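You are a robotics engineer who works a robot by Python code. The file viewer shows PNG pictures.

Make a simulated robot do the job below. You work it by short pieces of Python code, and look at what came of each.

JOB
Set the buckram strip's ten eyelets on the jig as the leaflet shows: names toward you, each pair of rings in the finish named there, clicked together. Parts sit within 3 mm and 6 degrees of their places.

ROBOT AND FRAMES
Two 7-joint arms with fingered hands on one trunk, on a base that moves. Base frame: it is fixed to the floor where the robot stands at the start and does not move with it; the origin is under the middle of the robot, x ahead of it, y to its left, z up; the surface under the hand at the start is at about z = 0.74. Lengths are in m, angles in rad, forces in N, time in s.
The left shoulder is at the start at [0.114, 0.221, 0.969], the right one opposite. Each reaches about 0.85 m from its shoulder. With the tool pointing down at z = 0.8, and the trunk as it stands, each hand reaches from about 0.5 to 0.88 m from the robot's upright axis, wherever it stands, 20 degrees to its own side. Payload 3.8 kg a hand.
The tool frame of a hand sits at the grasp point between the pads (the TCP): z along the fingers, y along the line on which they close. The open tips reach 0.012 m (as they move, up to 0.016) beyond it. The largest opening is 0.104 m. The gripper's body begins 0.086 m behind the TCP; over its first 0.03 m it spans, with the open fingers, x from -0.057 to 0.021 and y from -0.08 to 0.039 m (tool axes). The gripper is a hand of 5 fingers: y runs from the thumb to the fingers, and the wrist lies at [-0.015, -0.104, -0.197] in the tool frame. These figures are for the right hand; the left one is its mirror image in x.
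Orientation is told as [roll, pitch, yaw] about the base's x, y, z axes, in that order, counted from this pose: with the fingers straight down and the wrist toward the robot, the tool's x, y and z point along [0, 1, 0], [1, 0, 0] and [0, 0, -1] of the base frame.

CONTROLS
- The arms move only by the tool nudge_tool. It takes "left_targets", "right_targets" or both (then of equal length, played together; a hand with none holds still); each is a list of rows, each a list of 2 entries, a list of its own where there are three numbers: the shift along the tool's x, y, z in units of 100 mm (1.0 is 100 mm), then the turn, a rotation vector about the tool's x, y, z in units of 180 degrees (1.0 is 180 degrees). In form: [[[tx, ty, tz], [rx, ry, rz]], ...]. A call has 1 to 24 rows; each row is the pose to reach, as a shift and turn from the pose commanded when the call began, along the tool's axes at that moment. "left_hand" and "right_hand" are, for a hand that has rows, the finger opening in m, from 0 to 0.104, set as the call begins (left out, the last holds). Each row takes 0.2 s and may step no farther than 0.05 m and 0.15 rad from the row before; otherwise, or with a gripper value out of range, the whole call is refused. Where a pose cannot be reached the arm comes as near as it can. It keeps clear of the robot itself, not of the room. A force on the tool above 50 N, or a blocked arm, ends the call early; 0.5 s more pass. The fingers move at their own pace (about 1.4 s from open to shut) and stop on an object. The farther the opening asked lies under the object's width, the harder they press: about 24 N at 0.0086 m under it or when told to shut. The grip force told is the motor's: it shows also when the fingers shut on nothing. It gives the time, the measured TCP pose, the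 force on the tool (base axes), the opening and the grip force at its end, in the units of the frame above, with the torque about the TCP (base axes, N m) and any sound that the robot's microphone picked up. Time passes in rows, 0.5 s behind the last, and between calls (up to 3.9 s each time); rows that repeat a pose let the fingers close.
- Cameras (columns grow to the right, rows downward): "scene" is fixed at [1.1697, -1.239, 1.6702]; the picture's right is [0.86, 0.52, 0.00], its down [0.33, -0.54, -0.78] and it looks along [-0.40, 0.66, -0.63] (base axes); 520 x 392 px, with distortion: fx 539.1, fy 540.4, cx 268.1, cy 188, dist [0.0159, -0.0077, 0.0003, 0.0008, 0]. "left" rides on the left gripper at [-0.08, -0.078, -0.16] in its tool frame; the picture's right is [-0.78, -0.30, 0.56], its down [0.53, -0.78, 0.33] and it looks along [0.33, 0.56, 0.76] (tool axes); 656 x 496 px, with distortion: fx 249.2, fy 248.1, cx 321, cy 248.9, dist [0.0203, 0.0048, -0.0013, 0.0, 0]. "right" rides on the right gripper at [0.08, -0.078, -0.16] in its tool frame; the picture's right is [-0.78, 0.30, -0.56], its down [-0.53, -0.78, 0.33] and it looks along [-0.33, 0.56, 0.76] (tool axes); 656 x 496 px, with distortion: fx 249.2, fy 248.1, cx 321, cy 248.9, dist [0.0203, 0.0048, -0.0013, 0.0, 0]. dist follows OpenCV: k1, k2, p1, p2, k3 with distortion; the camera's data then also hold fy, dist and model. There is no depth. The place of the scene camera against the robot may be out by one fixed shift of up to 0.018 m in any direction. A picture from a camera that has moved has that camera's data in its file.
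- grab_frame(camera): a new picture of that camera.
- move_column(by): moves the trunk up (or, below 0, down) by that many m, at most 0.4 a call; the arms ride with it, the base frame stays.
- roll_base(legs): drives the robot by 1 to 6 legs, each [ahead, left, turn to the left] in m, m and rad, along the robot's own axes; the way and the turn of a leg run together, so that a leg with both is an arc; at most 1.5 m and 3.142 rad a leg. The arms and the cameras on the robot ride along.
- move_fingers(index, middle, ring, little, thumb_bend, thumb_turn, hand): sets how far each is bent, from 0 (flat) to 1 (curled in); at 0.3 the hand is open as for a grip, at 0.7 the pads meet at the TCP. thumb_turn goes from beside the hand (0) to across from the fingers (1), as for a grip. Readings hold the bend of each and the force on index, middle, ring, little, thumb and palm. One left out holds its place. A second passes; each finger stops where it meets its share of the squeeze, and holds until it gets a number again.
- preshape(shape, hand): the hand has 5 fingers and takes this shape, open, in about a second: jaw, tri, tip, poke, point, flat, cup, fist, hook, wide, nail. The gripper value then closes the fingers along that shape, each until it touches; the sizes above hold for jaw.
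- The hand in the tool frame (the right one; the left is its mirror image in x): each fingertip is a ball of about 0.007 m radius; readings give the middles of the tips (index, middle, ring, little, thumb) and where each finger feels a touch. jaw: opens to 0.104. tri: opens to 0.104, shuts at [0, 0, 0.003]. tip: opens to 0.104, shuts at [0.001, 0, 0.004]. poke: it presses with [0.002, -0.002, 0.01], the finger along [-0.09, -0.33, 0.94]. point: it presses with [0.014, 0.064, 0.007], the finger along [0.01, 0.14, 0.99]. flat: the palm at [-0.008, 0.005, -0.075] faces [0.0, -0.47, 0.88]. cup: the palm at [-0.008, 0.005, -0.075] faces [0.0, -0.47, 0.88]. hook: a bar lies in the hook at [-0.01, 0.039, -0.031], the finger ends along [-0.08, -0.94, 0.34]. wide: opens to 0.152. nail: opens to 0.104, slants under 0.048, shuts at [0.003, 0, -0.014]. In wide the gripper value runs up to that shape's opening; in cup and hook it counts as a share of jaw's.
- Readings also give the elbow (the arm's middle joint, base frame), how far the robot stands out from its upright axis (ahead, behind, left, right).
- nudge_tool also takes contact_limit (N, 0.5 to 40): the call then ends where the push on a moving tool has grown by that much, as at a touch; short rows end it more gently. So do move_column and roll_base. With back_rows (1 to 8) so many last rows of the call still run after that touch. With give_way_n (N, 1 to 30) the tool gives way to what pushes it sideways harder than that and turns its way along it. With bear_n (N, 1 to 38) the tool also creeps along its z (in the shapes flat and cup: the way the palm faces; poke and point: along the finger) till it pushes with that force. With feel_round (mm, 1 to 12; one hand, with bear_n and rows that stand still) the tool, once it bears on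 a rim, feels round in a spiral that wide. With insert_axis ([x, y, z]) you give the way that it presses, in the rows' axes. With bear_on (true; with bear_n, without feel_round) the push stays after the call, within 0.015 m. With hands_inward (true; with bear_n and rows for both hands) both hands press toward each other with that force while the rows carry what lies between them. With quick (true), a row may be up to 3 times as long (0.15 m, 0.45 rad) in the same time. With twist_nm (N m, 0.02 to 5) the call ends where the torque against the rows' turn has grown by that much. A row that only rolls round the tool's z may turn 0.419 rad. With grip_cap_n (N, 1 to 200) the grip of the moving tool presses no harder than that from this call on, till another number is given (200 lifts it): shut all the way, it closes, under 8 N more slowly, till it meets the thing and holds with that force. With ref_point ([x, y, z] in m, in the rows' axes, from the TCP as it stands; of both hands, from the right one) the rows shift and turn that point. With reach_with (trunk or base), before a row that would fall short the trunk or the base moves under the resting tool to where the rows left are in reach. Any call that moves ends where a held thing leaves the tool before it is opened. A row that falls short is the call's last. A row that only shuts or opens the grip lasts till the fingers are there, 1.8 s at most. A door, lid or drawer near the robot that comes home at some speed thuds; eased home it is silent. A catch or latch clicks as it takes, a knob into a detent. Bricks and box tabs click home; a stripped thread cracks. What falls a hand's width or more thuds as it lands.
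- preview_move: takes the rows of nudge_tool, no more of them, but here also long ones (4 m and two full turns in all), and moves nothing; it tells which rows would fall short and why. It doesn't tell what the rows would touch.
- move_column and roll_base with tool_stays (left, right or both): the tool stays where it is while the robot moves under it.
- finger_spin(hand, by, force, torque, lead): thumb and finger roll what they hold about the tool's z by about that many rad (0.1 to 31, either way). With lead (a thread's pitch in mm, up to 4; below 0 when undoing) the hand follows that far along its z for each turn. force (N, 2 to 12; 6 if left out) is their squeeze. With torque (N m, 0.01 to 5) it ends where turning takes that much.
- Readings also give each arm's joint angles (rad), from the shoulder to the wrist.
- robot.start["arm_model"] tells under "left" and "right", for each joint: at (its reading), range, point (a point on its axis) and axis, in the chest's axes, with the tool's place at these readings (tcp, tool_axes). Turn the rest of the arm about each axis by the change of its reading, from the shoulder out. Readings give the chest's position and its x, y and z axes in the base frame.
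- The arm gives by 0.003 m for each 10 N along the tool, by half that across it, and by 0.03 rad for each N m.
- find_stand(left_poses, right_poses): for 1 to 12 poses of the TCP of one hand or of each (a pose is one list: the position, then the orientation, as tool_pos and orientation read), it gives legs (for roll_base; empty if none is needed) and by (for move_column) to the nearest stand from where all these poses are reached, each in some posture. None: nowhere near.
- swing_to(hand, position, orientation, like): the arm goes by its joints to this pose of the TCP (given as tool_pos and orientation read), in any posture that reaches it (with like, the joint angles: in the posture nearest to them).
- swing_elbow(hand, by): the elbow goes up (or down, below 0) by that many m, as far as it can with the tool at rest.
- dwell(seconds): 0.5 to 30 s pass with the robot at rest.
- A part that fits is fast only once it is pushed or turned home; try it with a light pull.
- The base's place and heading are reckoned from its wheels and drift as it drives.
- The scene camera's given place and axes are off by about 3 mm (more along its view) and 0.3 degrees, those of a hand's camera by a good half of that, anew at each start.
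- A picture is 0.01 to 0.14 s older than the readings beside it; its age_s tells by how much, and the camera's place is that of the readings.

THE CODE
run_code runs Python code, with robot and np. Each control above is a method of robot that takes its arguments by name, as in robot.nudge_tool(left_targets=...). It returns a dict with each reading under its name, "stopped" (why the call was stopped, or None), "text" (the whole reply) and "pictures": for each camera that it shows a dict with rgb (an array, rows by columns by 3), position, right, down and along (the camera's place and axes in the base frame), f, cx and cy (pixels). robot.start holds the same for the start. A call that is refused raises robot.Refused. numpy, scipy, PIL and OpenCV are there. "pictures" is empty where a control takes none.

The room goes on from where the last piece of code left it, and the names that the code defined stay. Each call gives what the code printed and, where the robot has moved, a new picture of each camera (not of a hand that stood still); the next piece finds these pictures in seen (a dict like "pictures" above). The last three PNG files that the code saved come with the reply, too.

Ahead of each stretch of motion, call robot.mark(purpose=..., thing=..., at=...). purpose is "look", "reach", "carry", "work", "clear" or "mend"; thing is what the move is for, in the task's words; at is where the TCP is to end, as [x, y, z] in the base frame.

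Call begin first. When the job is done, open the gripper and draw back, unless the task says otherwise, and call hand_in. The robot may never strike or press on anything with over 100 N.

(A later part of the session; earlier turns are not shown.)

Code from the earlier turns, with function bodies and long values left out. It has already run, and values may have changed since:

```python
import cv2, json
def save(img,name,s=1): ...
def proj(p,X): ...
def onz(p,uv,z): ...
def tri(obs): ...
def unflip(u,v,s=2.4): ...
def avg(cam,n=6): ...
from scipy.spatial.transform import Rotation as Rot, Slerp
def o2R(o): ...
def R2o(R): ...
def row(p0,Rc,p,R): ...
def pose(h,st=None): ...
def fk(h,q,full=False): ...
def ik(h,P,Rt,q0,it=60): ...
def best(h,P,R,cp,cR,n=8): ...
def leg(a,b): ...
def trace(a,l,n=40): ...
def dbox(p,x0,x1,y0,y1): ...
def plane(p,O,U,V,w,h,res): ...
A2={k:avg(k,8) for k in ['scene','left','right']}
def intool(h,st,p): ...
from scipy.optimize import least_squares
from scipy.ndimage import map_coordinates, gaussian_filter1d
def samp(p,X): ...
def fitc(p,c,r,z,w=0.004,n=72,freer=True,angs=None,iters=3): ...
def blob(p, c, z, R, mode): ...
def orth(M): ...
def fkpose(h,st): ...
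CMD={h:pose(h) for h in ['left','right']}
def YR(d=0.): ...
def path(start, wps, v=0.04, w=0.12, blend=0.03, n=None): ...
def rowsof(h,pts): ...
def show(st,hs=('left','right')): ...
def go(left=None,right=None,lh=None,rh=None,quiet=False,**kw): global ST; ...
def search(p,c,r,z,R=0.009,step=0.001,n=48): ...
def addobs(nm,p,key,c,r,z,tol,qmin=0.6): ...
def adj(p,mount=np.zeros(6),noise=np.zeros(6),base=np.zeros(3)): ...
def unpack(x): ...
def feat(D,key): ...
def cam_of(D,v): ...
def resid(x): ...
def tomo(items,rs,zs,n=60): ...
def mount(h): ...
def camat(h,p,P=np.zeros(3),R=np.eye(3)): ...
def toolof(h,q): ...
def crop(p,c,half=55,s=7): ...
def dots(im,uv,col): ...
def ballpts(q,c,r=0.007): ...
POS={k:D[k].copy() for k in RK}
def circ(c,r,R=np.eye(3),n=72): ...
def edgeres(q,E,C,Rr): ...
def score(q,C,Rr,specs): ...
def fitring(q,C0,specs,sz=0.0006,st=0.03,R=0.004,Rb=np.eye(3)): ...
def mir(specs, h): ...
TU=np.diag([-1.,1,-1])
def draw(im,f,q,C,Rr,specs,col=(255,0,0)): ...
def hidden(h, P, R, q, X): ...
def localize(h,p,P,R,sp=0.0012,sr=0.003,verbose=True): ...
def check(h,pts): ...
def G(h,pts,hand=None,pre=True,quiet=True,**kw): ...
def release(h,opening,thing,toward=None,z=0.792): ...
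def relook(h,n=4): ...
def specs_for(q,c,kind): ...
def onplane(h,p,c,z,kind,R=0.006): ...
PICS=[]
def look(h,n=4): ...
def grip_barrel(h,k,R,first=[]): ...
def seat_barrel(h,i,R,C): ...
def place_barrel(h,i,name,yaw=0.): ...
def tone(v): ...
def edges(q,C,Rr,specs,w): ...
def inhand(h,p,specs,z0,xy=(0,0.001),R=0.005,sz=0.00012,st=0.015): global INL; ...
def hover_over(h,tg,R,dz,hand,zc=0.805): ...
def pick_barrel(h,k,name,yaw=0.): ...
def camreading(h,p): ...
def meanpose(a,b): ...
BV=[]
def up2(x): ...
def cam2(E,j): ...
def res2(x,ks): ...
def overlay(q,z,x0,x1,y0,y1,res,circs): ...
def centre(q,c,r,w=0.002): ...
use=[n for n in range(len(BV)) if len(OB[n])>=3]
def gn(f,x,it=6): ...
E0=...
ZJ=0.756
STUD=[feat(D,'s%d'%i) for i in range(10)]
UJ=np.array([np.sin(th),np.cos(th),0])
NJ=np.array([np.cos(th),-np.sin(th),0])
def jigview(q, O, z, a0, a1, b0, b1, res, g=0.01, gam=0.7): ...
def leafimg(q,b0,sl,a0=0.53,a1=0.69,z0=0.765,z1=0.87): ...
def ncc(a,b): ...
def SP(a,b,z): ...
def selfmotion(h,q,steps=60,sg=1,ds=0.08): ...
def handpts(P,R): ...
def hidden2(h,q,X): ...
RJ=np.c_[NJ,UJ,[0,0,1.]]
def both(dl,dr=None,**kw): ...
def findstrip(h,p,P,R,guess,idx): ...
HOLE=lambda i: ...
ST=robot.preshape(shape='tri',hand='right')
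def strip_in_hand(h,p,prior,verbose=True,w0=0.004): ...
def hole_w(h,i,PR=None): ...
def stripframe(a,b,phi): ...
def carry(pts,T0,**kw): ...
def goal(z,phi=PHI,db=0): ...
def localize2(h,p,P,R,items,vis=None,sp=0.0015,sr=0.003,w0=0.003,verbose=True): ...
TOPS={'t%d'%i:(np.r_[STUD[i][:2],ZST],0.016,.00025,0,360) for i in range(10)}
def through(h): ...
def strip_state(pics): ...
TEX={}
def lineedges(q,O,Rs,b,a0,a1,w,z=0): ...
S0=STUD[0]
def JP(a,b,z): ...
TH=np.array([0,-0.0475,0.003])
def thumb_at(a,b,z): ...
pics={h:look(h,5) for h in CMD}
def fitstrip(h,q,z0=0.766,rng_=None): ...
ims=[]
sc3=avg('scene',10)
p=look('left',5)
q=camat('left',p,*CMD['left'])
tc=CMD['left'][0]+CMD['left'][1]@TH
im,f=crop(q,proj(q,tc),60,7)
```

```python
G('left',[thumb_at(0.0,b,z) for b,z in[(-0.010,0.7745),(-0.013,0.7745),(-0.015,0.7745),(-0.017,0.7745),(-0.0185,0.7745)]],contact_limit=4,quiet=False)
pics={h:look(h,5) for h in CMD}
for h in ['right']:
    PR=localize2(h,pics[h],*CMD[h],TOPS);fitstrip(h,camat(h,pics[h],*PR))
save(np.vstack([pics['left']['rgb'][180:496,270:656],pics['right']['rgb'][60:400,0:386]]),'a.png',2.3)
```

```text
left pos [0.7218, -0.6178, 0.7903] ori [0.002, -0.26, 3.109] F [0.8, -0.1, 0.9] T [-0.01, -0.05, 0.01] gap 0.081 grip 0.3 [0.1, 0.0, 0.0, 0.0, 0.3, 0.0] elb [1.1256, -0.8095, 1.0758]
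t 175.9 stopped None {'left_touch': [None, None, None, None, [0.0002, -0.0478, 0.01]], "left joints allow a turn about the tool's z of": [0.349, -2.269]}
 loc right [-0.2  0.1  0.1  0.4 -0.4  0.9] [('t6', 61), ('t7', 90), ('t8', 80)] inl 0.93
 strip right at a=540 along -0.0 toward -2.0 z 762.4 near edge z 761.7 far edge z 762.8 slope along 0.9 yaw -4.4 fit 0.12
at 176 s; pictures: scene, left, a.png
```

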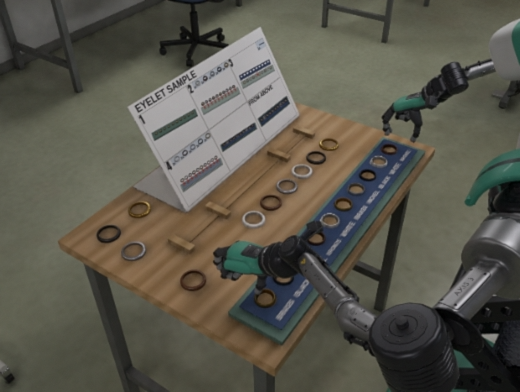

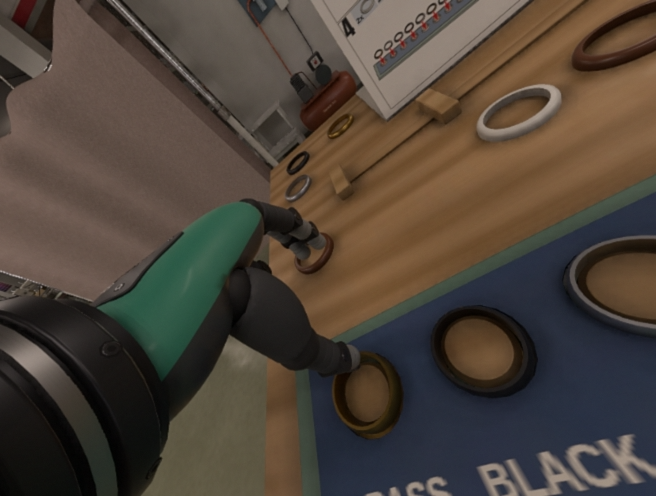

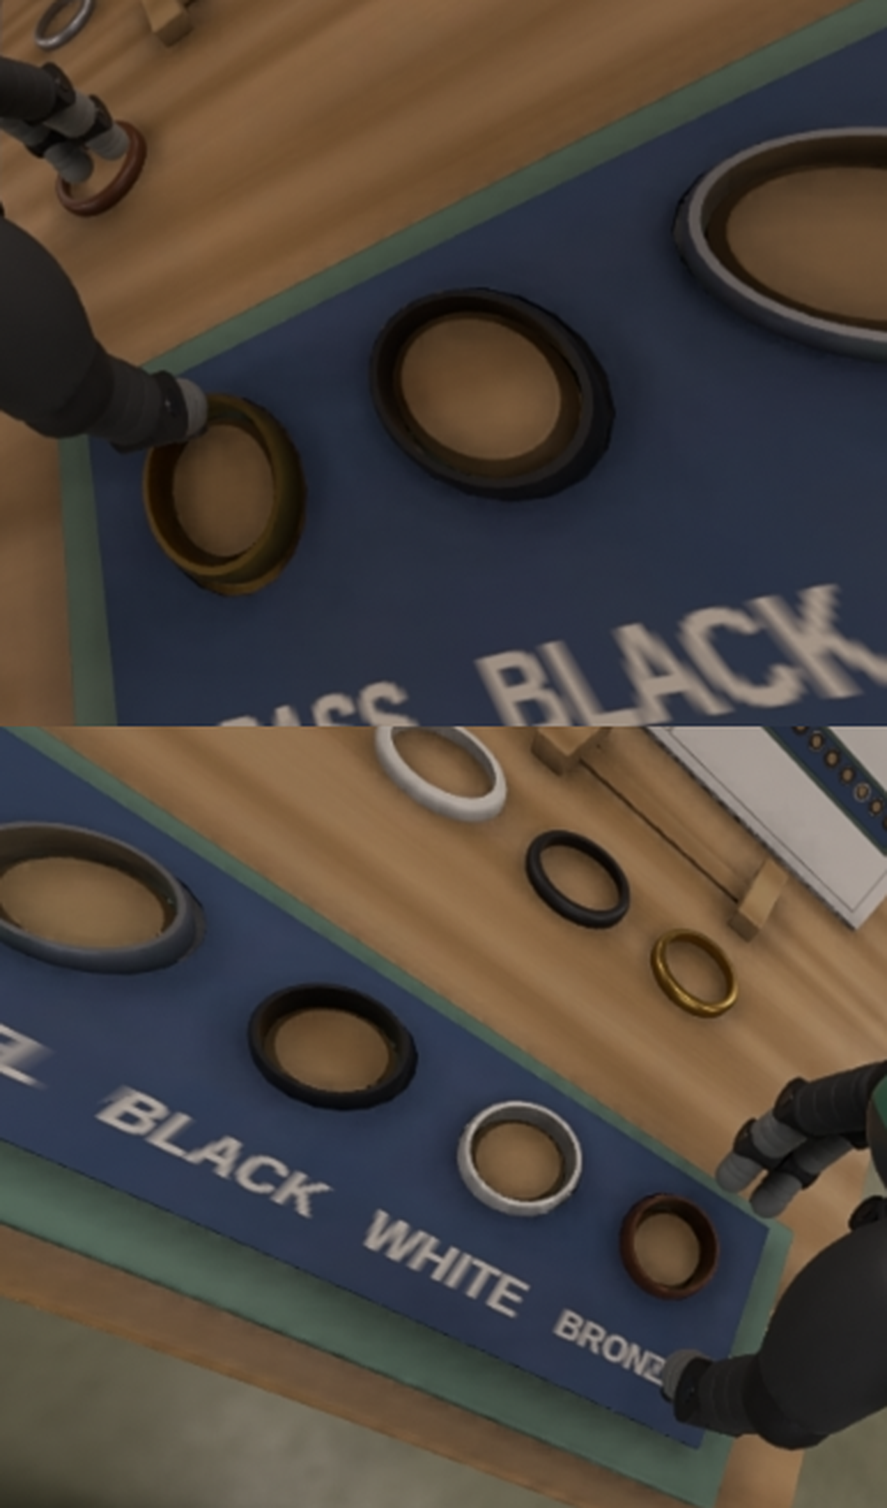

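```python
CMD['left']=localize2('left',pics['left'],*CMD['left'],TOPS,verbose=False)
P,R=CMD['left'];robot.mark(purpose='clear',thing='buckram strip',at=list(P+[0.003,0,0.025]))
G('left',[(P+[0.002,0,0.005],R),(P+[0.003,0,0.015],R),(P+[0.0,0.005,0.025],R)])
p=look('left',5);CMD['left']=localize2('left',p,*CMD['left'],TOPS)
sc3=avg('scene',8);im=(255*(sc3['rgb']/255.)**0.6).astype(np.uint8).copy();im=cv2.resize(im,None,fx=3,fy=3,interpolation=cv2.INTER_CUBIC)
for x,col in((1.263-0.10,(255,0,0)),(1.263-0.15,(0,255,0)),(1.263-0.20,(0,255,255))):
    for y in(-0.41,):
        uv=proj(sc3,np.array([[x,y,z] for z in np.arange(0.3,1.0,0.01)]))*3+1;dots(im,uv,col)
        for z in(0.5,0.6,0.7,0.8,0.9):a=proj(sc3,np.array([x,y,z]))*3;cv2.putText(im,'%.1f'%z,(int(a[0]),int(a[1])),0,0.4,col)
save(im[300:,900:],'a.png',1.5)
```

```text
loc left [-0.6  0.  -0.4 -0.2  0.6  0.6] [('t0', 90), ('t1', 90), ('t2', 58)] inl 0.99
at 177 s; pictures: scene, left, a.png
```

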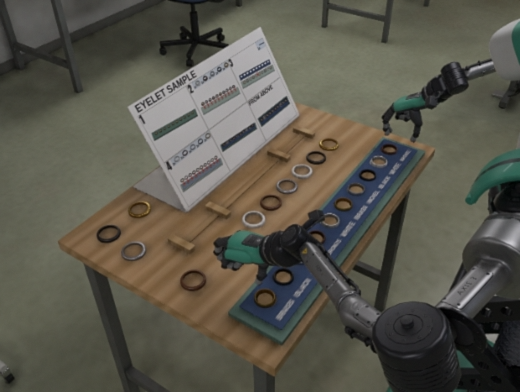

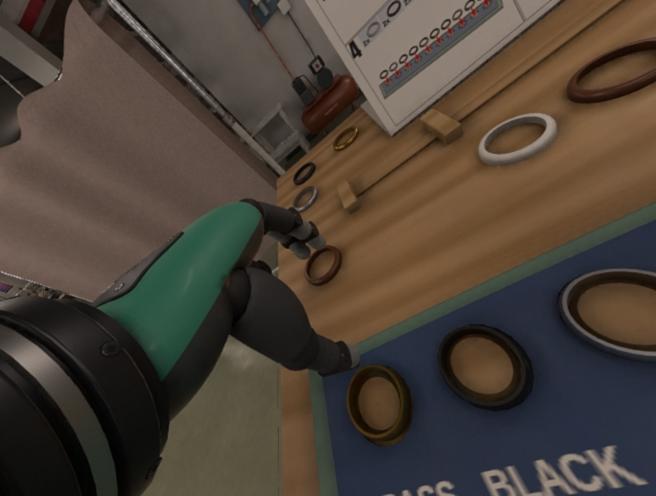

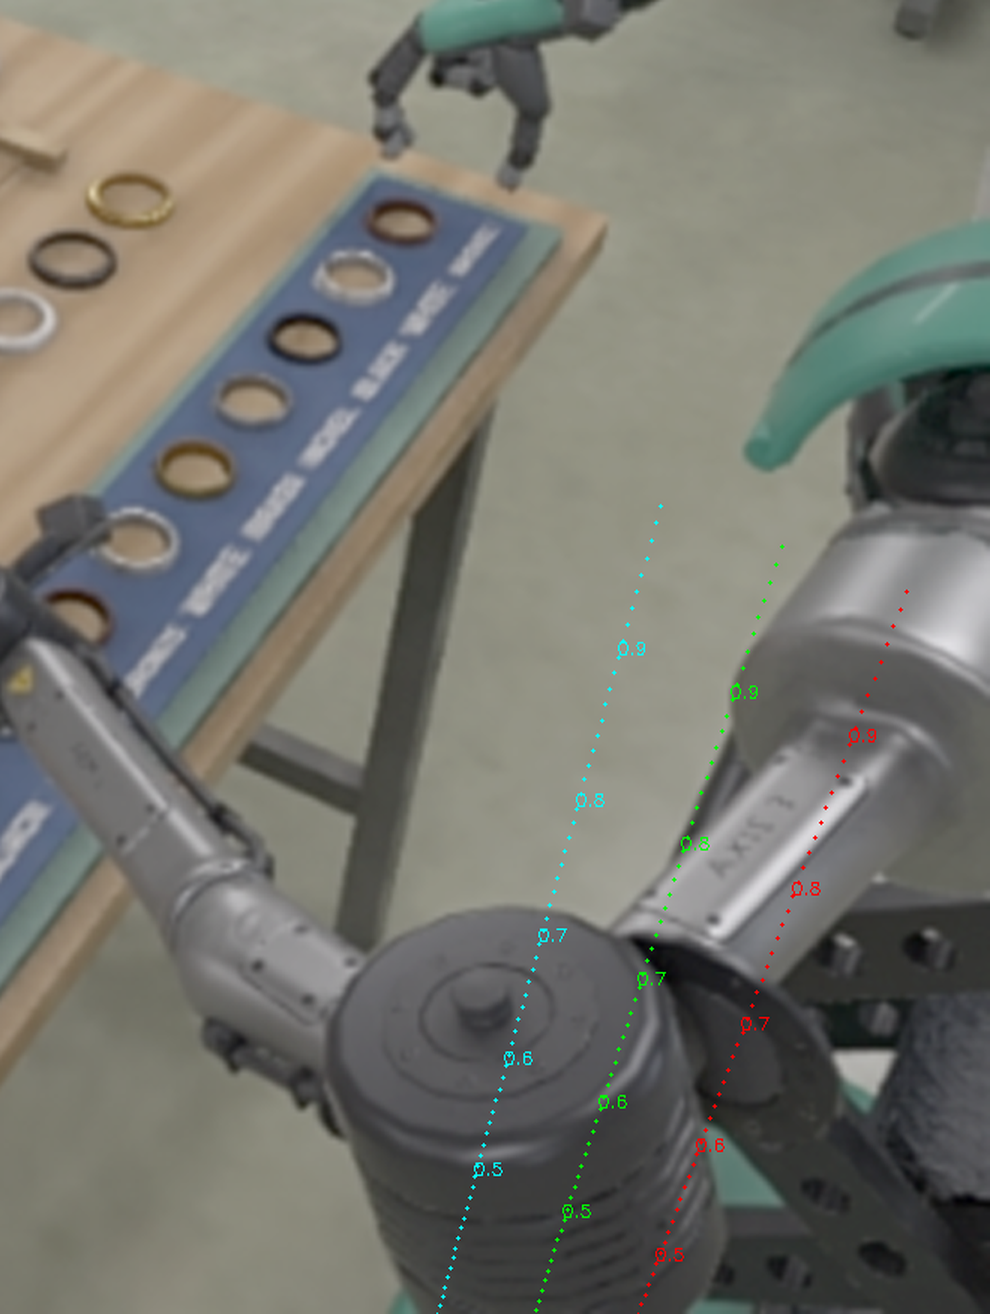

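```python
sc3=A2['scene'];im=(255*(sc3['rgb']/255.)**0.6).astype(np.uint8).copy();im=cv2.resize(im,None,fx=3,fy=3,interpolation=cv2.INTER_CUBIC)
for x,col in((1.263-0.10,(255,0,0)),(1.263-0.15,(0,255,0)),(1.263-0.20,(0,255,255))):
    uv=proj(sc3,np.array([[x,-0.41,z] for z in np.arange(0.3,1.0,0.01)]))*3+1;dots(im,uv,col)
    for z in(0.5,0.6,0.7,0.8,0.9):a=proj(sc3,np.array([x,-0.41,z]))*3;cv2.putText(im,'%.1f'%z,(int(a[0]),int(a[1])),0,0.4,col)
save(im[500:,1000:],'a.png',1.3)
# cap views
def capviews():
    out=[]
    for h,p,c,rd,_ in PICS:
        out.append((h,p,meanpose(rd,camreading(h,p))))
    return out
ims=[]
for h,k,key in(('left',[i for i,P_ in enumerate(PICS) if P_[0]=='left' and abs(P_[3][0][0]-0.5325)<0.002 and P_[3][0][2]>0.79][0],'cW1'),('right',[i for i,P_ in enumerate(PICS) if P_[0]=='right' and abs(P_[3][0][0]-0.5884)<0.002][0],'cBr2'),('right',[i for i,P_ in enumerate(PICS) if P_[0]=='right' and abs(P_[3][0][0]-0.5884)<0.002][0],'cK2')):
    p=PICS[k][1];q=camat(h,p,*meanpose(PICS[k][3],camreading(h,p)));ims.append(crop(q,proj(q,np.r_[POS[key],0.746]),80,3)[0])
q=camat('left',PICS[-1][1],*CMD['left'])
for i in(0,1,2):ims.append(crop(q,proj(q,STUD[i]+[0,0,0.008]),60,4)[0])
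save(np.vstack([np.hstack(ims[:3]),np.hstack(ims[3:])]),'b.png')
```

```text
at 177 s; pictures: a.png, b.png
```

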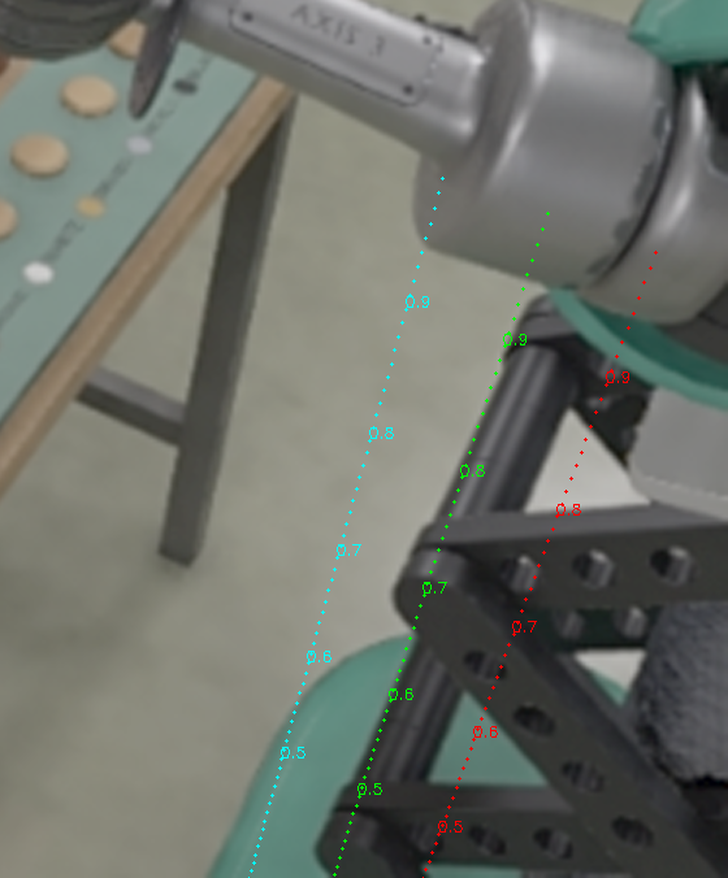

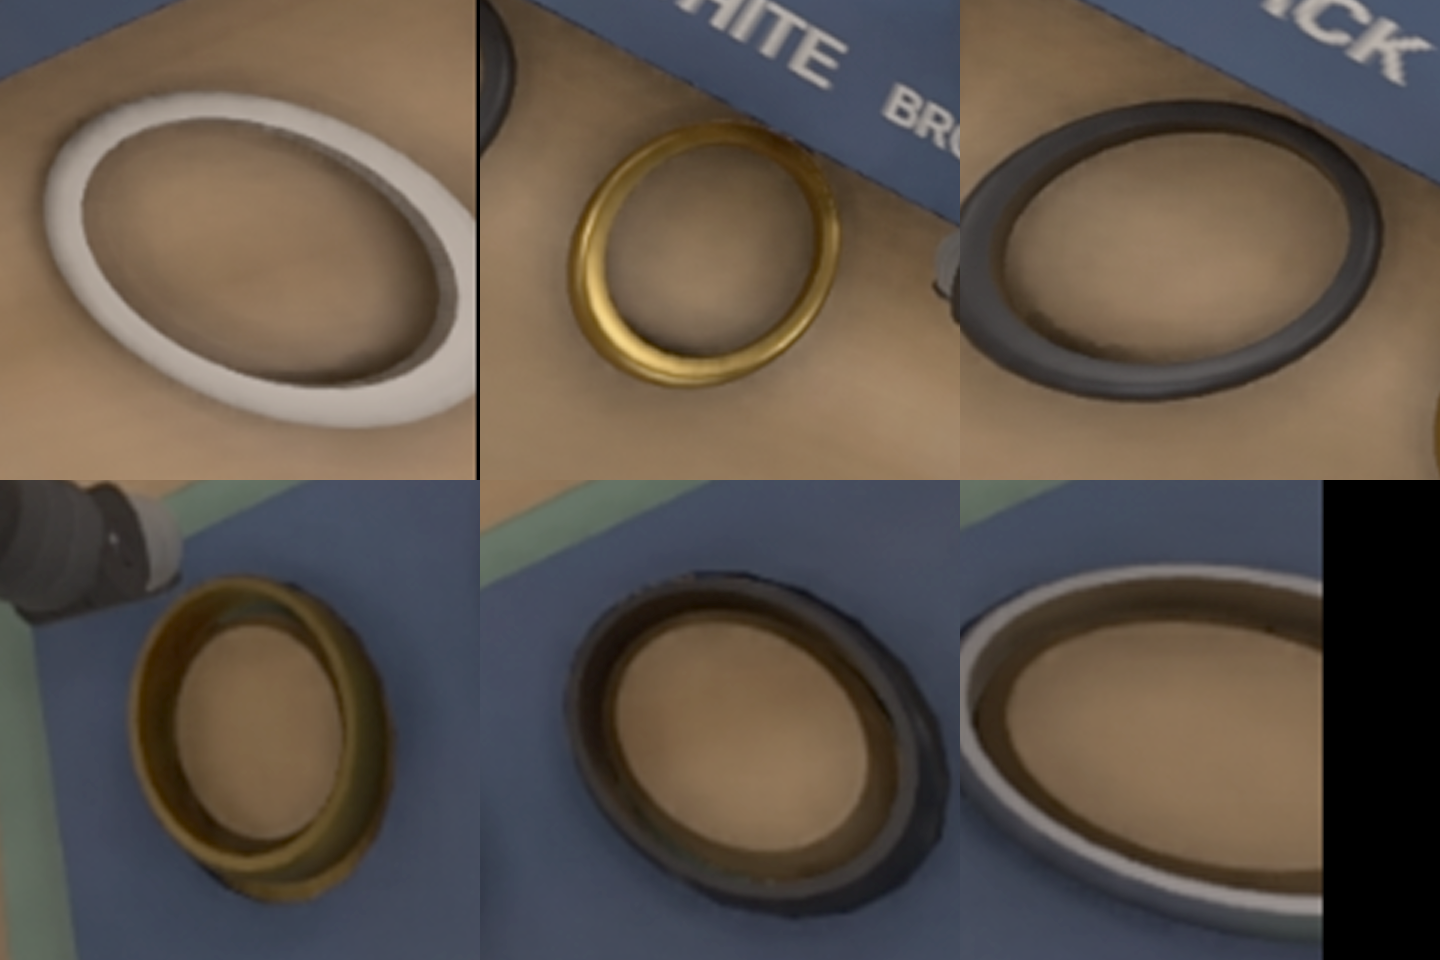

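```python
CQ=[cam2(E0,j) for j in range(len(use))]
CK=['cW1','cBz2','cN2','cW2','cK2','cBr2']
def prof(par):
    ri,zt,rb,zb,ro,zm=par   # inner top edge, inner bottom edge, outer radius and the height where the dome starts
    t=np.linspace(0,np.pi/2,9);outer=np.r_[np.c_[ri+0.0008+(ro-ri-0.0008)*np.cos(t),zm+(zt-zm)*np.sin(t)],[[ro,ZB0]]]
    return np.array([[ri,zt],[rb,zb]]),outer
ZB0=0.741
def silres(o,d,pts,outer):
    # o,d in the ring's frame; signed distance of each ray from the silhouette
    t=(pts[None,:,1]-o[2])/d[:,2:3];X=o[None,None,:2]+d[:,None,:2]*t[...,None];e=np.linalg.norm(X,axis=2)-pts[None,:,0]
    return e.min(1) if outer else e.max(1)
def siledges(q,C,Rr,pts,outer,angs,w):
    a=np.radians(angs);dv=np.c_[np.cos(a),np.sin(a),0*a];o=(q['position']-C)@Rr;z0=pts[:,1].mean()
    s=((dv*0.026-o)[:,:2]*dv[:,:2]).sum(1)/(o[2]-z0);rr=pts[None,:,0]+s[:,None]*(pts[None,:,1]-z0);r0=rr.max(1) if outer else rr.min(1)
    rs=r0[:,None]+np.arange(-w-0.0008,w+0.0008,0.0001)[None];X=C+(dv[:,None]*rs[...,None]+[0,0,z0])@Rr.T
    v,ok=samp(q,X);g=np.linalg.norm(gaussian_filter1d(tone(v),3,axis=1,order=1,mode='nearest'),axis=2)[:,8:-8];X=X[:,8:-8]
    i=g.argmax(1);good=ok.all(1)&(i>0)&(i<g.shape[1]-1)&(g.max(1)>0.01)
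    d=X[np.arange(len(a)),i]-q['position'];d/=np.linalg.norm(d,axis=1,keepdims=True);return d[good],s[good]
par=np.array([0.023,0.7495,0.023,0.742,0.029,0.744]);cen={k:POS[k].copy() for k in CK}
for w in(0.002,0.0012,0.001):
    inn,out=prof(par);DATA=[]
    for j,q in enumerate(CQ):
        h=BV[use[j]][0]
        for k in CK:
            c=np.r_[cen[k],0];cc=np.r_[cen[k],0.745]
            if np.linalg.norm(cc-q['position'])>0.33 or hidden(h,0,0,q,circ(cc,0.03,n=8)).any():continue
            for pts,ou in((inn,False),(out,True)):
                d,s=siledges(q,c,np.eye(3),pts,ou,np.arange(0,360,8.),w)
                if len(d)>15:DATA.append((k,q['position'],d,ou,s))
    def rs_(x):
        inn,out=prof(x[:6]);return np.concatenate([silres(o-np.r_[x[6+2*CK.index(k):8+2*CK.index(k)],0],d,out if ou else inn,ou) for k,o,d,ou,s in DATA])/0.0003
    so=least_squares(rs_,np.r_[par,np.concatenate([cen[k] for k in CK])],loss='cauchy',x_scale=0.001);par=so.x[:6];cen={k:so.x[6+2*i:8+2*i] for i,k in enumerate(CK)}
    print((par*1e3).round(2),len(DATA),np.mean(np.abs(so.fun)<1.5))
print({k:((cen[k]-POS[k])*1e3).round(1) for k in CK})
ss=np.concatenate([a[4] for a in DATA]);oo=np.concatenate([np.full(len(a[4]),a[3]) for a in DATA])
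for ou in(False,True):print([round(float(np.median(so.fun[(oo==ou)&(ss>a)&(ss<a+0.2)])*0.3),2) for a in np.arange(-1.0,1.0,0.2)])
```

```text
[ 23.1  749.97  23.3  742.31  28.62 746.75] 117 0.7287361845266699
[ 23.22 750.19  23.26 742.4   28.61 746.93] 116 0.786669741697417
[ 23.26 750.25  23.22 742.46  28.63 746.9 ] 114 0.813890926876987
{'cW1': array([0. , 0.3]), 'cBz2': array([ 0.4, -0.9]), 'cN2': array([ 0.6, -0.3]), 'cW2': array([-0.8, -0.3]), 'cK2': array([-0.2, -0.8]), 'cBr2': array([ 0.3, -0.2])}
[0.03, 0.03, 0.02, -0.04, -0.09, 0.22, -0.1, 0.01, 0.03, 0.03]
[-0.1, -0.11, 0.01, 0.17, 0.21, 0.02, -0.11, -0.11, -0.03, 0.05]
at 177 s; pictures: none, as the robot has not moved
```

```python
# views made while the barrel rings 3, 5, 8, 9 stood still on the jig, before the strip
def joint(items,r0,z0,a0,a1,w=0.0015):
    ids=sorted({i for _,i in items});x=np.r_[r0,z0,np.zeros(2*len(ids))]
    for w_ in(w,0.001,0.0008):
        EE=[]
        for q,i in items:
            k=ids.index(i);c=np.r_[STUD[i][:2]+x[2+2*k:4+2*k],x[1]];b=np.degrees(np.arctan2(*(q['position'][:2]-c[:2])[::-1]))
            E=edges(q,c,np.eye(3),[(x[0],0,b+a0,b+a1,0.0002)],w_)
            if len(E)>10:EE.append((q,i,np.array([e[0] for e in E])))
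        def f(x):
            return np.concatenate([silres(q['position']-np.r_[STUD[i][:2]+x[2+2*ids.index(i):4+2*ids.index(i)],0],d,np.array([[x[0],x[1]]]),True) for q,i,d in EE]+[x[2:]*0.3])/0.0002
        so=least_squares(f,x,loss='cauchy',x_scale=0.001);x=so.x
    return (x*1e3).round(2),len(EE),np.mean(np.abs(so.fun)<1.5).round(2)
its=[]
for j,q in enumerate(CQ):
    h=BV[use[j]][0];n=use[j]
    for i,first in((2,0),(4,5),(8,11),(7,14)):
        c=np.r_[STUD[i][:2],0.769];uv=proj(q,circ(c,0.022,n=8))
        if first<=n<len(BV)-4 and np.linalg.norm(c-q['position'])<0.36 and not hidden(h,0,0,q,circ(c,0.022,n=8)).any() and (uv>0).all() and (uv<[656,496]).all():its.append((q,i))
print([i for _,i in its])
print('stud top',joint(its,0.016,0.763,100,260))
print('collar inner top',joint(its,0.020,0.7695,0,360))
print('collar outer top, far half',joint(its,0.0218,0.7695,110,250))
print('flange',joint(its,0.029,0.759,-100,100))
```

```text
[4, 4, 8, 8, 7, 4, 7, 7, 4, 8, 7, 8, 7, 2, 2]
stud top (array([ 15.88, 762.76,  -0.06,  -0.11,  -0.03,  -0.07,  -0.13,  -0.16,   0.06,  -0.12]), 15, np.float64(0.94))
collar inner top (array([ 19.84, 770.12,   0.88,  -0.78,  -0.65,  -0.89,  -0.9 ,  -0.91,   0.74,  -0.79]), 15, np.float64(0.94))
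collar outer top, far half (array([ 20.86, 769.68,  -1.22,   1.52,   0.2 ,  -0.84,  -1.74,  -0.13,  -0.35,  -0.29]), 15, np.float64(0.69))
flange (array([ 28.98, 759.51,   0.71,  -0.79,  -0.75,  -0.9 ,  -0.1 ,  -1.28,   0.69,  -0.74]), 15, np.float64(0.89))
at 177 s; pictures: none, as the robot has not moved
```

```python
ZST=0.7628;ZC=0.7701;ZT=0.7412
TOPS={'t%d'%i:(np.r_[STUD[i][:2],ZST],0.0159,.00025,0,360) for i in range(10)}
CIN,COUT=prof(np.array([0.02325,0.7502,0.02325,0.7422,0.0287,0.7467]));CIN=CIN-[0,ZT];COUT=COUT-[0,ZT];COUT[-1,1]=0.0005
for k in CK:POS[k]=cen[k].copy()
def fitcap(q,C0,Rb=np.eye(3),ai=np.arange(0,360,5.),ao=np.arange(0,360,5.),R=0.005,sz=0.00012,st=0.004,mask=None):
    sp=[(0.0232,0.005,0,360,1),(0.0288,0.004,0,360,1)];g=np.arange(-R,R+1e-9,0.001);best=None
    o=(q['position']-np.array(C0))@Rb
    Cs=np.array(C0)+np.stack(np.meshgrid(g,g,[0.],indexing='ij'),-1).reshape(-1,3);tot=0
    for pts,ou,an in((CIN,False,ai),(COUT,True,ao)):
        a=np.radians(an);dv=np.c_[np.cos(a),np.sin(a),0*a];z0=0.005;s=((dv*0.026-o)[:,:2]*dv[:,:2]).sum(1)/(o[2]-z0);rr=pts[None,:,0]+s[:,None]*(pts[None,:,1]-z0);r0=rr.max(1) if ou else rr.min(1)
        X=Cs[:,None,None]+((dv[:,None]*(r0[:,None]+[-.001,.001])[...,None]+[0,0,z0])@Rb.T)[None]
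        v,ok=samp(q,X.reshape(len(Cs),-1,3));v=np.sqrt(np.maximum(v,0)+4).reshape(len(Cs),len(a),2,3);tot=tot+np.minimum(np.linalg.norm(v[:,:,0]-v[:,:,1],axis=2),1.5).sum(1)
    x=np.r_[Cs[tot.argmax()],0,0];mk=lambda x:Rot.from_rotvec([x[3],x[4],0]).as_matrix()@Rb
    for w in(0.0018,0.0012,0.001):
        EE=[]
        for pts,ou,an in((CIN,False,ai),(COUT,True,ao)):
            d,s=siledges(q,x[:3],mk(x),pts,ou,an,w)
            if mask is not None and len(d):d=d[~mask(q['position']+d*0.2)]
            EE.append((pts,ou,d))
        f=lambda x:np.concatenate([silres((q['position']-x[:3])@mk(x),d@mk(x),pts,ou) for pts,ou,d in EE])/0.0003
        rob=lambda r:np.sign(r)*np.sqrt(2*np.log1p(r*r/2))
        x=least_squares(lambda x:np.r_[rob(f(x))*0.4,(x[2]-C0[2])/sz,x[3:]/st],x,x_scale=[.001]*3+[.03]*2).x
    im,g_=crop(q,proj(q,x[:3]),55,6)
    for pts,ou,d in EE:dots(im,g_(proj(q,q['position']+d*0.2)),(255,255,0))
    dots(im,g_(proj(q,circ(x[:3]+mk(x)@[0,0,CIN[0,1]],CIN[0,0],mk(x),n=40))),(255,0,0));dots(im,g_(proj(q,circ(x[:3]+mk(x)@[0,0,0.004],0.0288,mk(x),n=40))),(255,0,0))
    return x[:3],mk(x),np.mean(np.abs(f(x))<1.5),sum(len(e[2]) for e in EE),im
def hid3(h,q):
    def m(X):
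        uv=proj(q,X);u=uv[...,0] if h=='left' else 642-uv[...,0]
        poly=np.array([[-50,280],[90,285],[210,190],[270,192],[312,215],[334,245],[328,266],[300,274],[280,280],[306,305],[316,326],[350,324],[360,345],[350,368],[290,375],[235,350],[185,420],[160,520],[-50,520]],np.float32)
        return np.array([cv2.pointPolygonTest(poly,(float(a),float(b)),False)>0 for a,b in zip(u.ravel(),uv[...,1].ravel())])
    return m
ZGC=ZT+0.0122
def hover_cap(h,k,name,yaw=0.,R0_=0.005):
    R=YR(yaw);tg=np.r_[POS[k],ZGC]
    robot.mark(purpose='reach',thing=name+' top ring',at=list(tg))
    hover_over(h,tg,R,0.03,0.066)
    return see_cap(h,k,R0_)
def see_cap(h,k,R0_=0.005):
    p=look(h,5);rd=meanpose(pose(h),camreading(h,p));CMD[h]=meanpose(rd,meanpose(rd,CMD[h]));q=camat(h,p,*CMD[h])
    C,_,inl,n,im=fitcap(q,np.r_[POS[k],ZT],R=R0_,mask=hid3(h,q));print(k,'seen',((C[:2]-POS[k])*1e3).round(1),'inl %.2f'%inl,n)
    if inl<0.6 or n<50:save(im,'a.png');raise RuntimeError('cap not seen')
    POS[k]=C[:2].copy();return im
POS['cBz1']=np.array([0.609,-0.646])
save(hover_cap('left','cBz1','bronze',0.,0.009),'a.png',1.3);print(ST['left_fingertips'])
```

```text
cBz1 seen [4.  0.5] inl 0.97 117
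[[-0.0094, 0.0401, 0.0042], [0.0083, 0.0407, 0.0044], [0.0244, -0.007, -0.0552], [0.0368, -0.0072, -0.0621], [0.0004, -0.0408, 0.0033]]
at 179 s; pictures: scene, left, a.png
```

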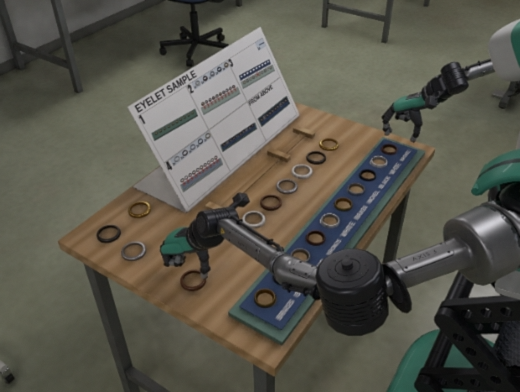

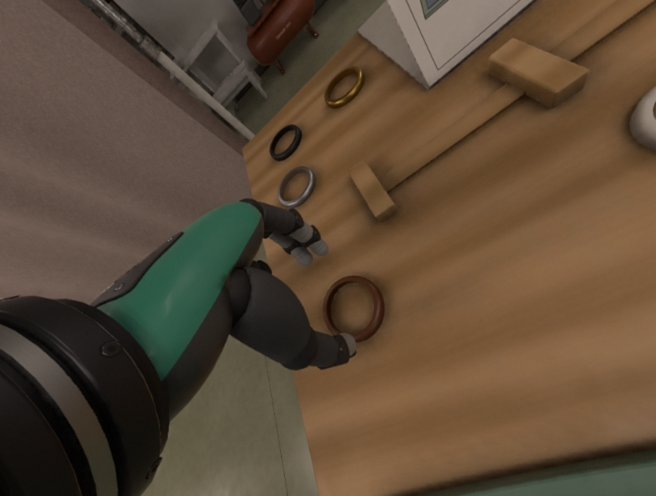

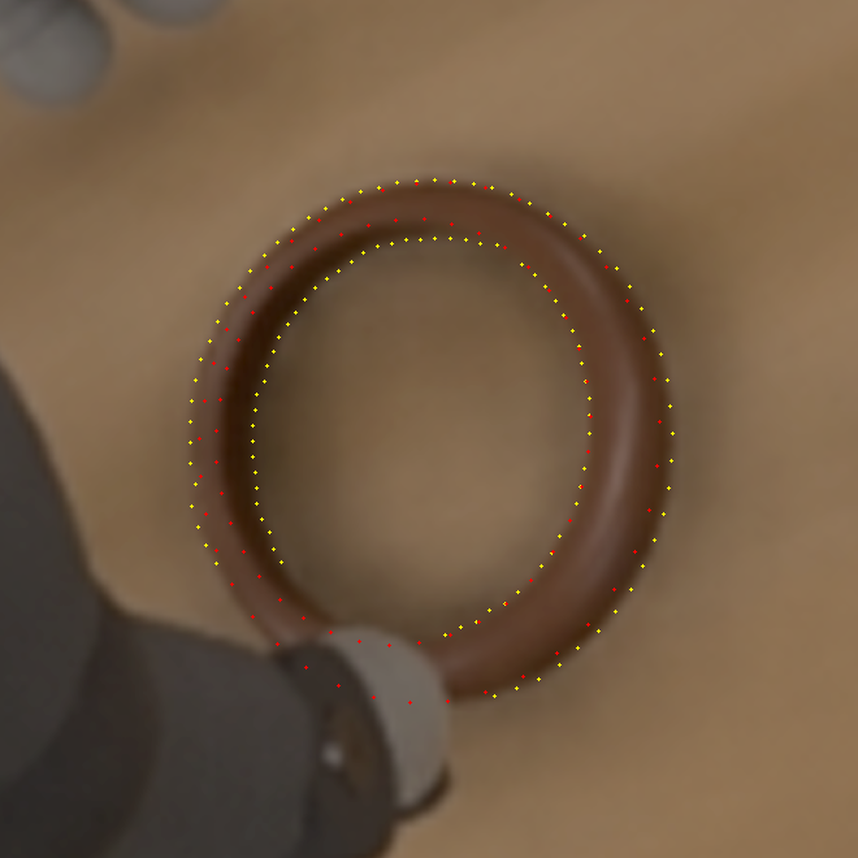

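```python
h='left';R=YR();tg=np.r_[POS['cBz1'],ZGC-0.001]-R@np.array([0,0.0006,0])
G(h,[(tg+[0,0,dz],R) for dz in(0.02,0.009,0.003,0.0005,0)],quiet=False);print(ST['left_fingertips'])
```

```text
left pos [0.6133, -0.644, 0.7521] ori [-0.004, -0.001, 3.104] F [-0.4, 0.0, 1.7] T [-0.03, 0.06, -0.03] gap 0.0664 grip 0.1 [0.1, 1.5, 0.0, 0.1, 0.0, 0.0] elb [1.019, -0.7495, 1.0562]
t 180.2 stopped None {'left_touch': [None, [0.0124, 0.0404, 0.0116], None, None, None], "left joints allow a turn about the tool's z of": [1.047, -1.745]}
[[-0.0094, 0.0401, 0.0042], [0.0092, 0.0393, 0.0046], [0.0244, -0.007, -0.0552], [0.0368, -0.0072, -0.0621], [0.0004, -0.0408, 0.0033]]
at 180 s; pictures: scene, left
```

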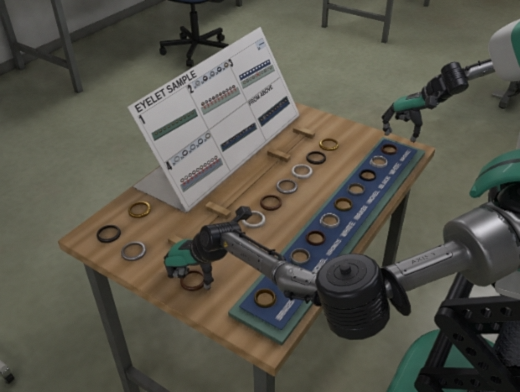

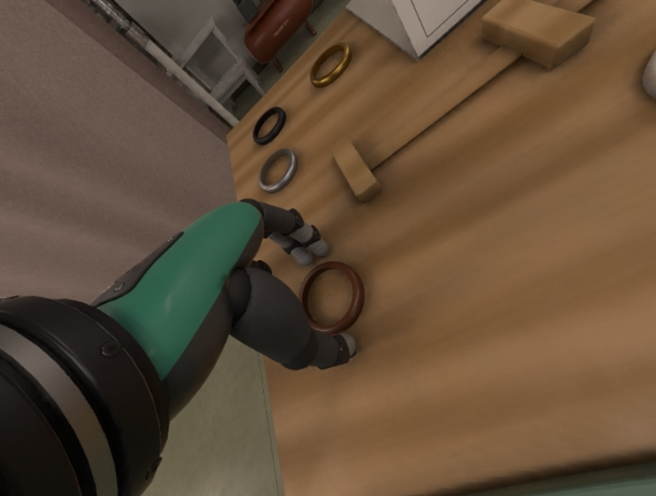

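```python
def RC(yaw=0.): return YR(yaw)@Rot.from_rotvec([-np.radians(1.3),0,0]).as_matrix()
Rc_=RC();print((Rc_@np.array([0,-0.04,0.01]))[2],(Rc_@np.array([0,0.04,0.012]))[2])
G(h,[(tg+[0,0,-0.0009],Rc_)]*5,0.04,grip_cap_n=8,quiet=False);print(ST['left_fingertips'])
def cap_in_hand(h,p,z0,Rb,xy=(0,0.001),st=0.004,sz=0.00012):
    q=camat(h,p);C,Rr,inl,n,im=fitcap(q,np.array([xy[0],xy[1],z0]),Rb,mask=hid3(h,q),st=st,sz=sz,R=0.004)
    print(' cap in hand',(C*1e3).round(1),'tilt',np.degrees((Rb.T@Rr)[:2,2]).round(1),'inl %.2f'%inl,n);return C,Rr,inl,im
p=look(h,5);RB=Rc_.T@YR()@TU;C,Rr,inl,im=cap_in_hand(h,p,0.0112,RB);cap_in_hand(h,p,0.0112,RB,st=0.05,sz=0.003);save(im,'a.png',1.3)
```

```text
-0.010904919436138236 -0.011089417968961124
left pos [0.6148, -0.6455, 0.7522] ori [0.0, -0.023, 3.106] F [0.2, -0.1, 3.4] T [0.0, -0.13, -0.04] gap 0.0482 grip 4.9 [2.1, 2.1, 0.1, 0.1, 6.4, 0.1] elb [1.022, -0.7533, 1.0507]
t 181.6 stopped None {'left_mean force': [1.04, -0.06, 4.43], 'left_touch': [[-0.0081, 0.0246, 0.0066], [0.0079, 0.0253, 0.0059], None, None, [-0.0015, -0.0335, 0.0085]], 'right_mean force': [0.11, -0.07, 0.1], "left joints allow a turn about the tool's z of": [0.175, -1.745]}
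[[-0.0096, 0.0292, 0.0039], [0.0092, 0.0298, 0.0033], [0.0247, -0.0069, -0.0599], [0.0362, -0.0071, -0.0661], [0.0001, -0.0349, 0.003]]
 cap in hand [ 0.5 -0.5 11.2] tilt [ 0.1 -0.1] inl 0.91 104
 cap in hand [ 0.3 -0.7 10.8] tilt [ 0.3 -0.3] inl 0.94 102
at 182 s; pictures: scene, left, a.png
```

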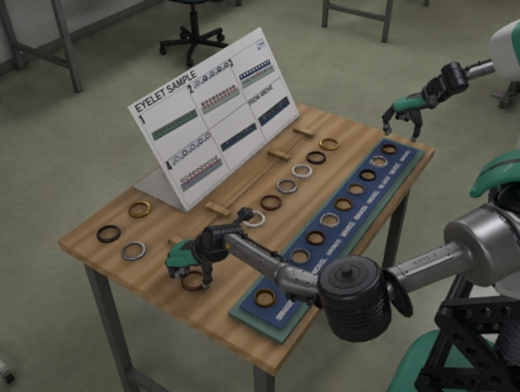

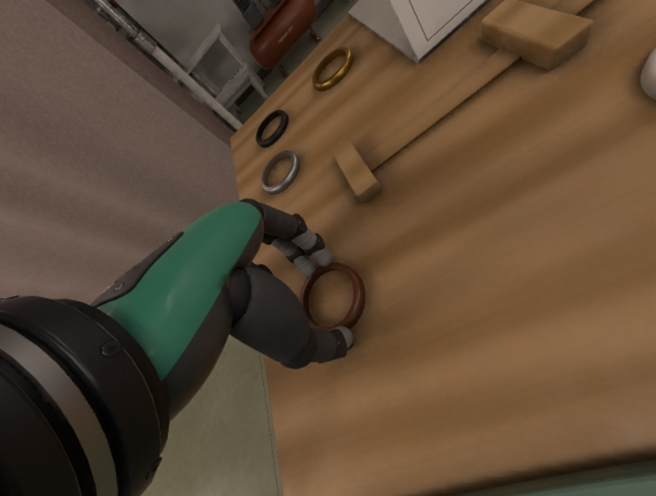

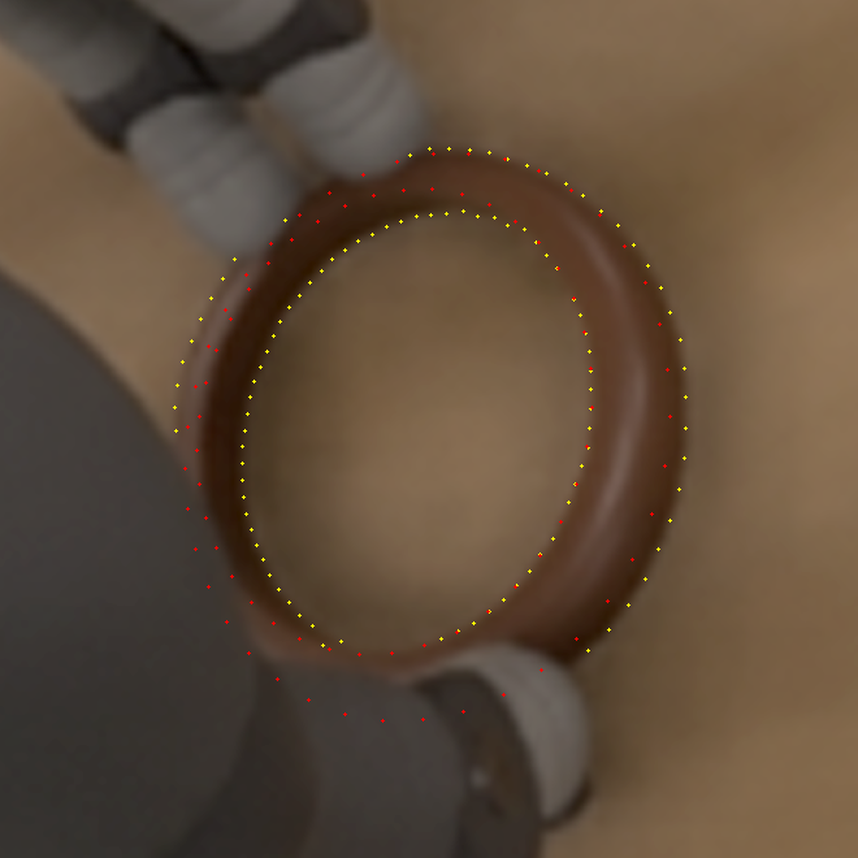

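```python
robot.mark(purpose='carry',thing='bronze top ring to eyelet 4',at=list(np.r_[STUD[3][:2],0.774]))
P=CMD[h][0];go(left=[(P+[0,0,dz],Rc_) for dz in(0.002,0.004,0.007,0.010)]);print(ST['left_fingertips'])
p=look(h,5);C,Rr,inl,im=cap_in_hand(h,p,0.0112,RB);cap_in_hand(h,p,0.0112,RB,st=0.05,sz=0.003);save(im,'a.png',1.3)
```

```text
left pos [0.6147, -0.6445, 0.7588] ori [0.0, -0.023, 3.105] F [0.1, -0.4, -1.2] T [0.02, 0.01, 0.0] gap 0.0478 grip 5.1 [2.3, 2.0, 0.0, 0.0, 4.0, 0.0] elb [1.023, -0.7546, 1.0543]
t 182.8 stopped None {'left_touch': [[-0.0084, 0.0248, 0.0067], [0.0065, 0.0252, 0.0067], None, None, [0.001, -0.0295, 0.0063]], "left joints allow a turn about the tool's z of": [1.047, -1.92]}
[[-0.0096, 0.0292, 0.0039], [0.0092, 0.0298, 0.0033], [0.0241, -0.0055, -0.061], [0.0362, -0.0071, -0.0661], [0.0001, -0.0349, 0.003]]
 cap in hand [ 0.  -0.6 11.2] tilt [-0. -0.] inl 0.98 102
 cap in hand [ 0.  -0.6 11.2] tilt [-0.3 -0.4] inl 0.98 101
at 183 s; pictures: scene, left, a.png
```

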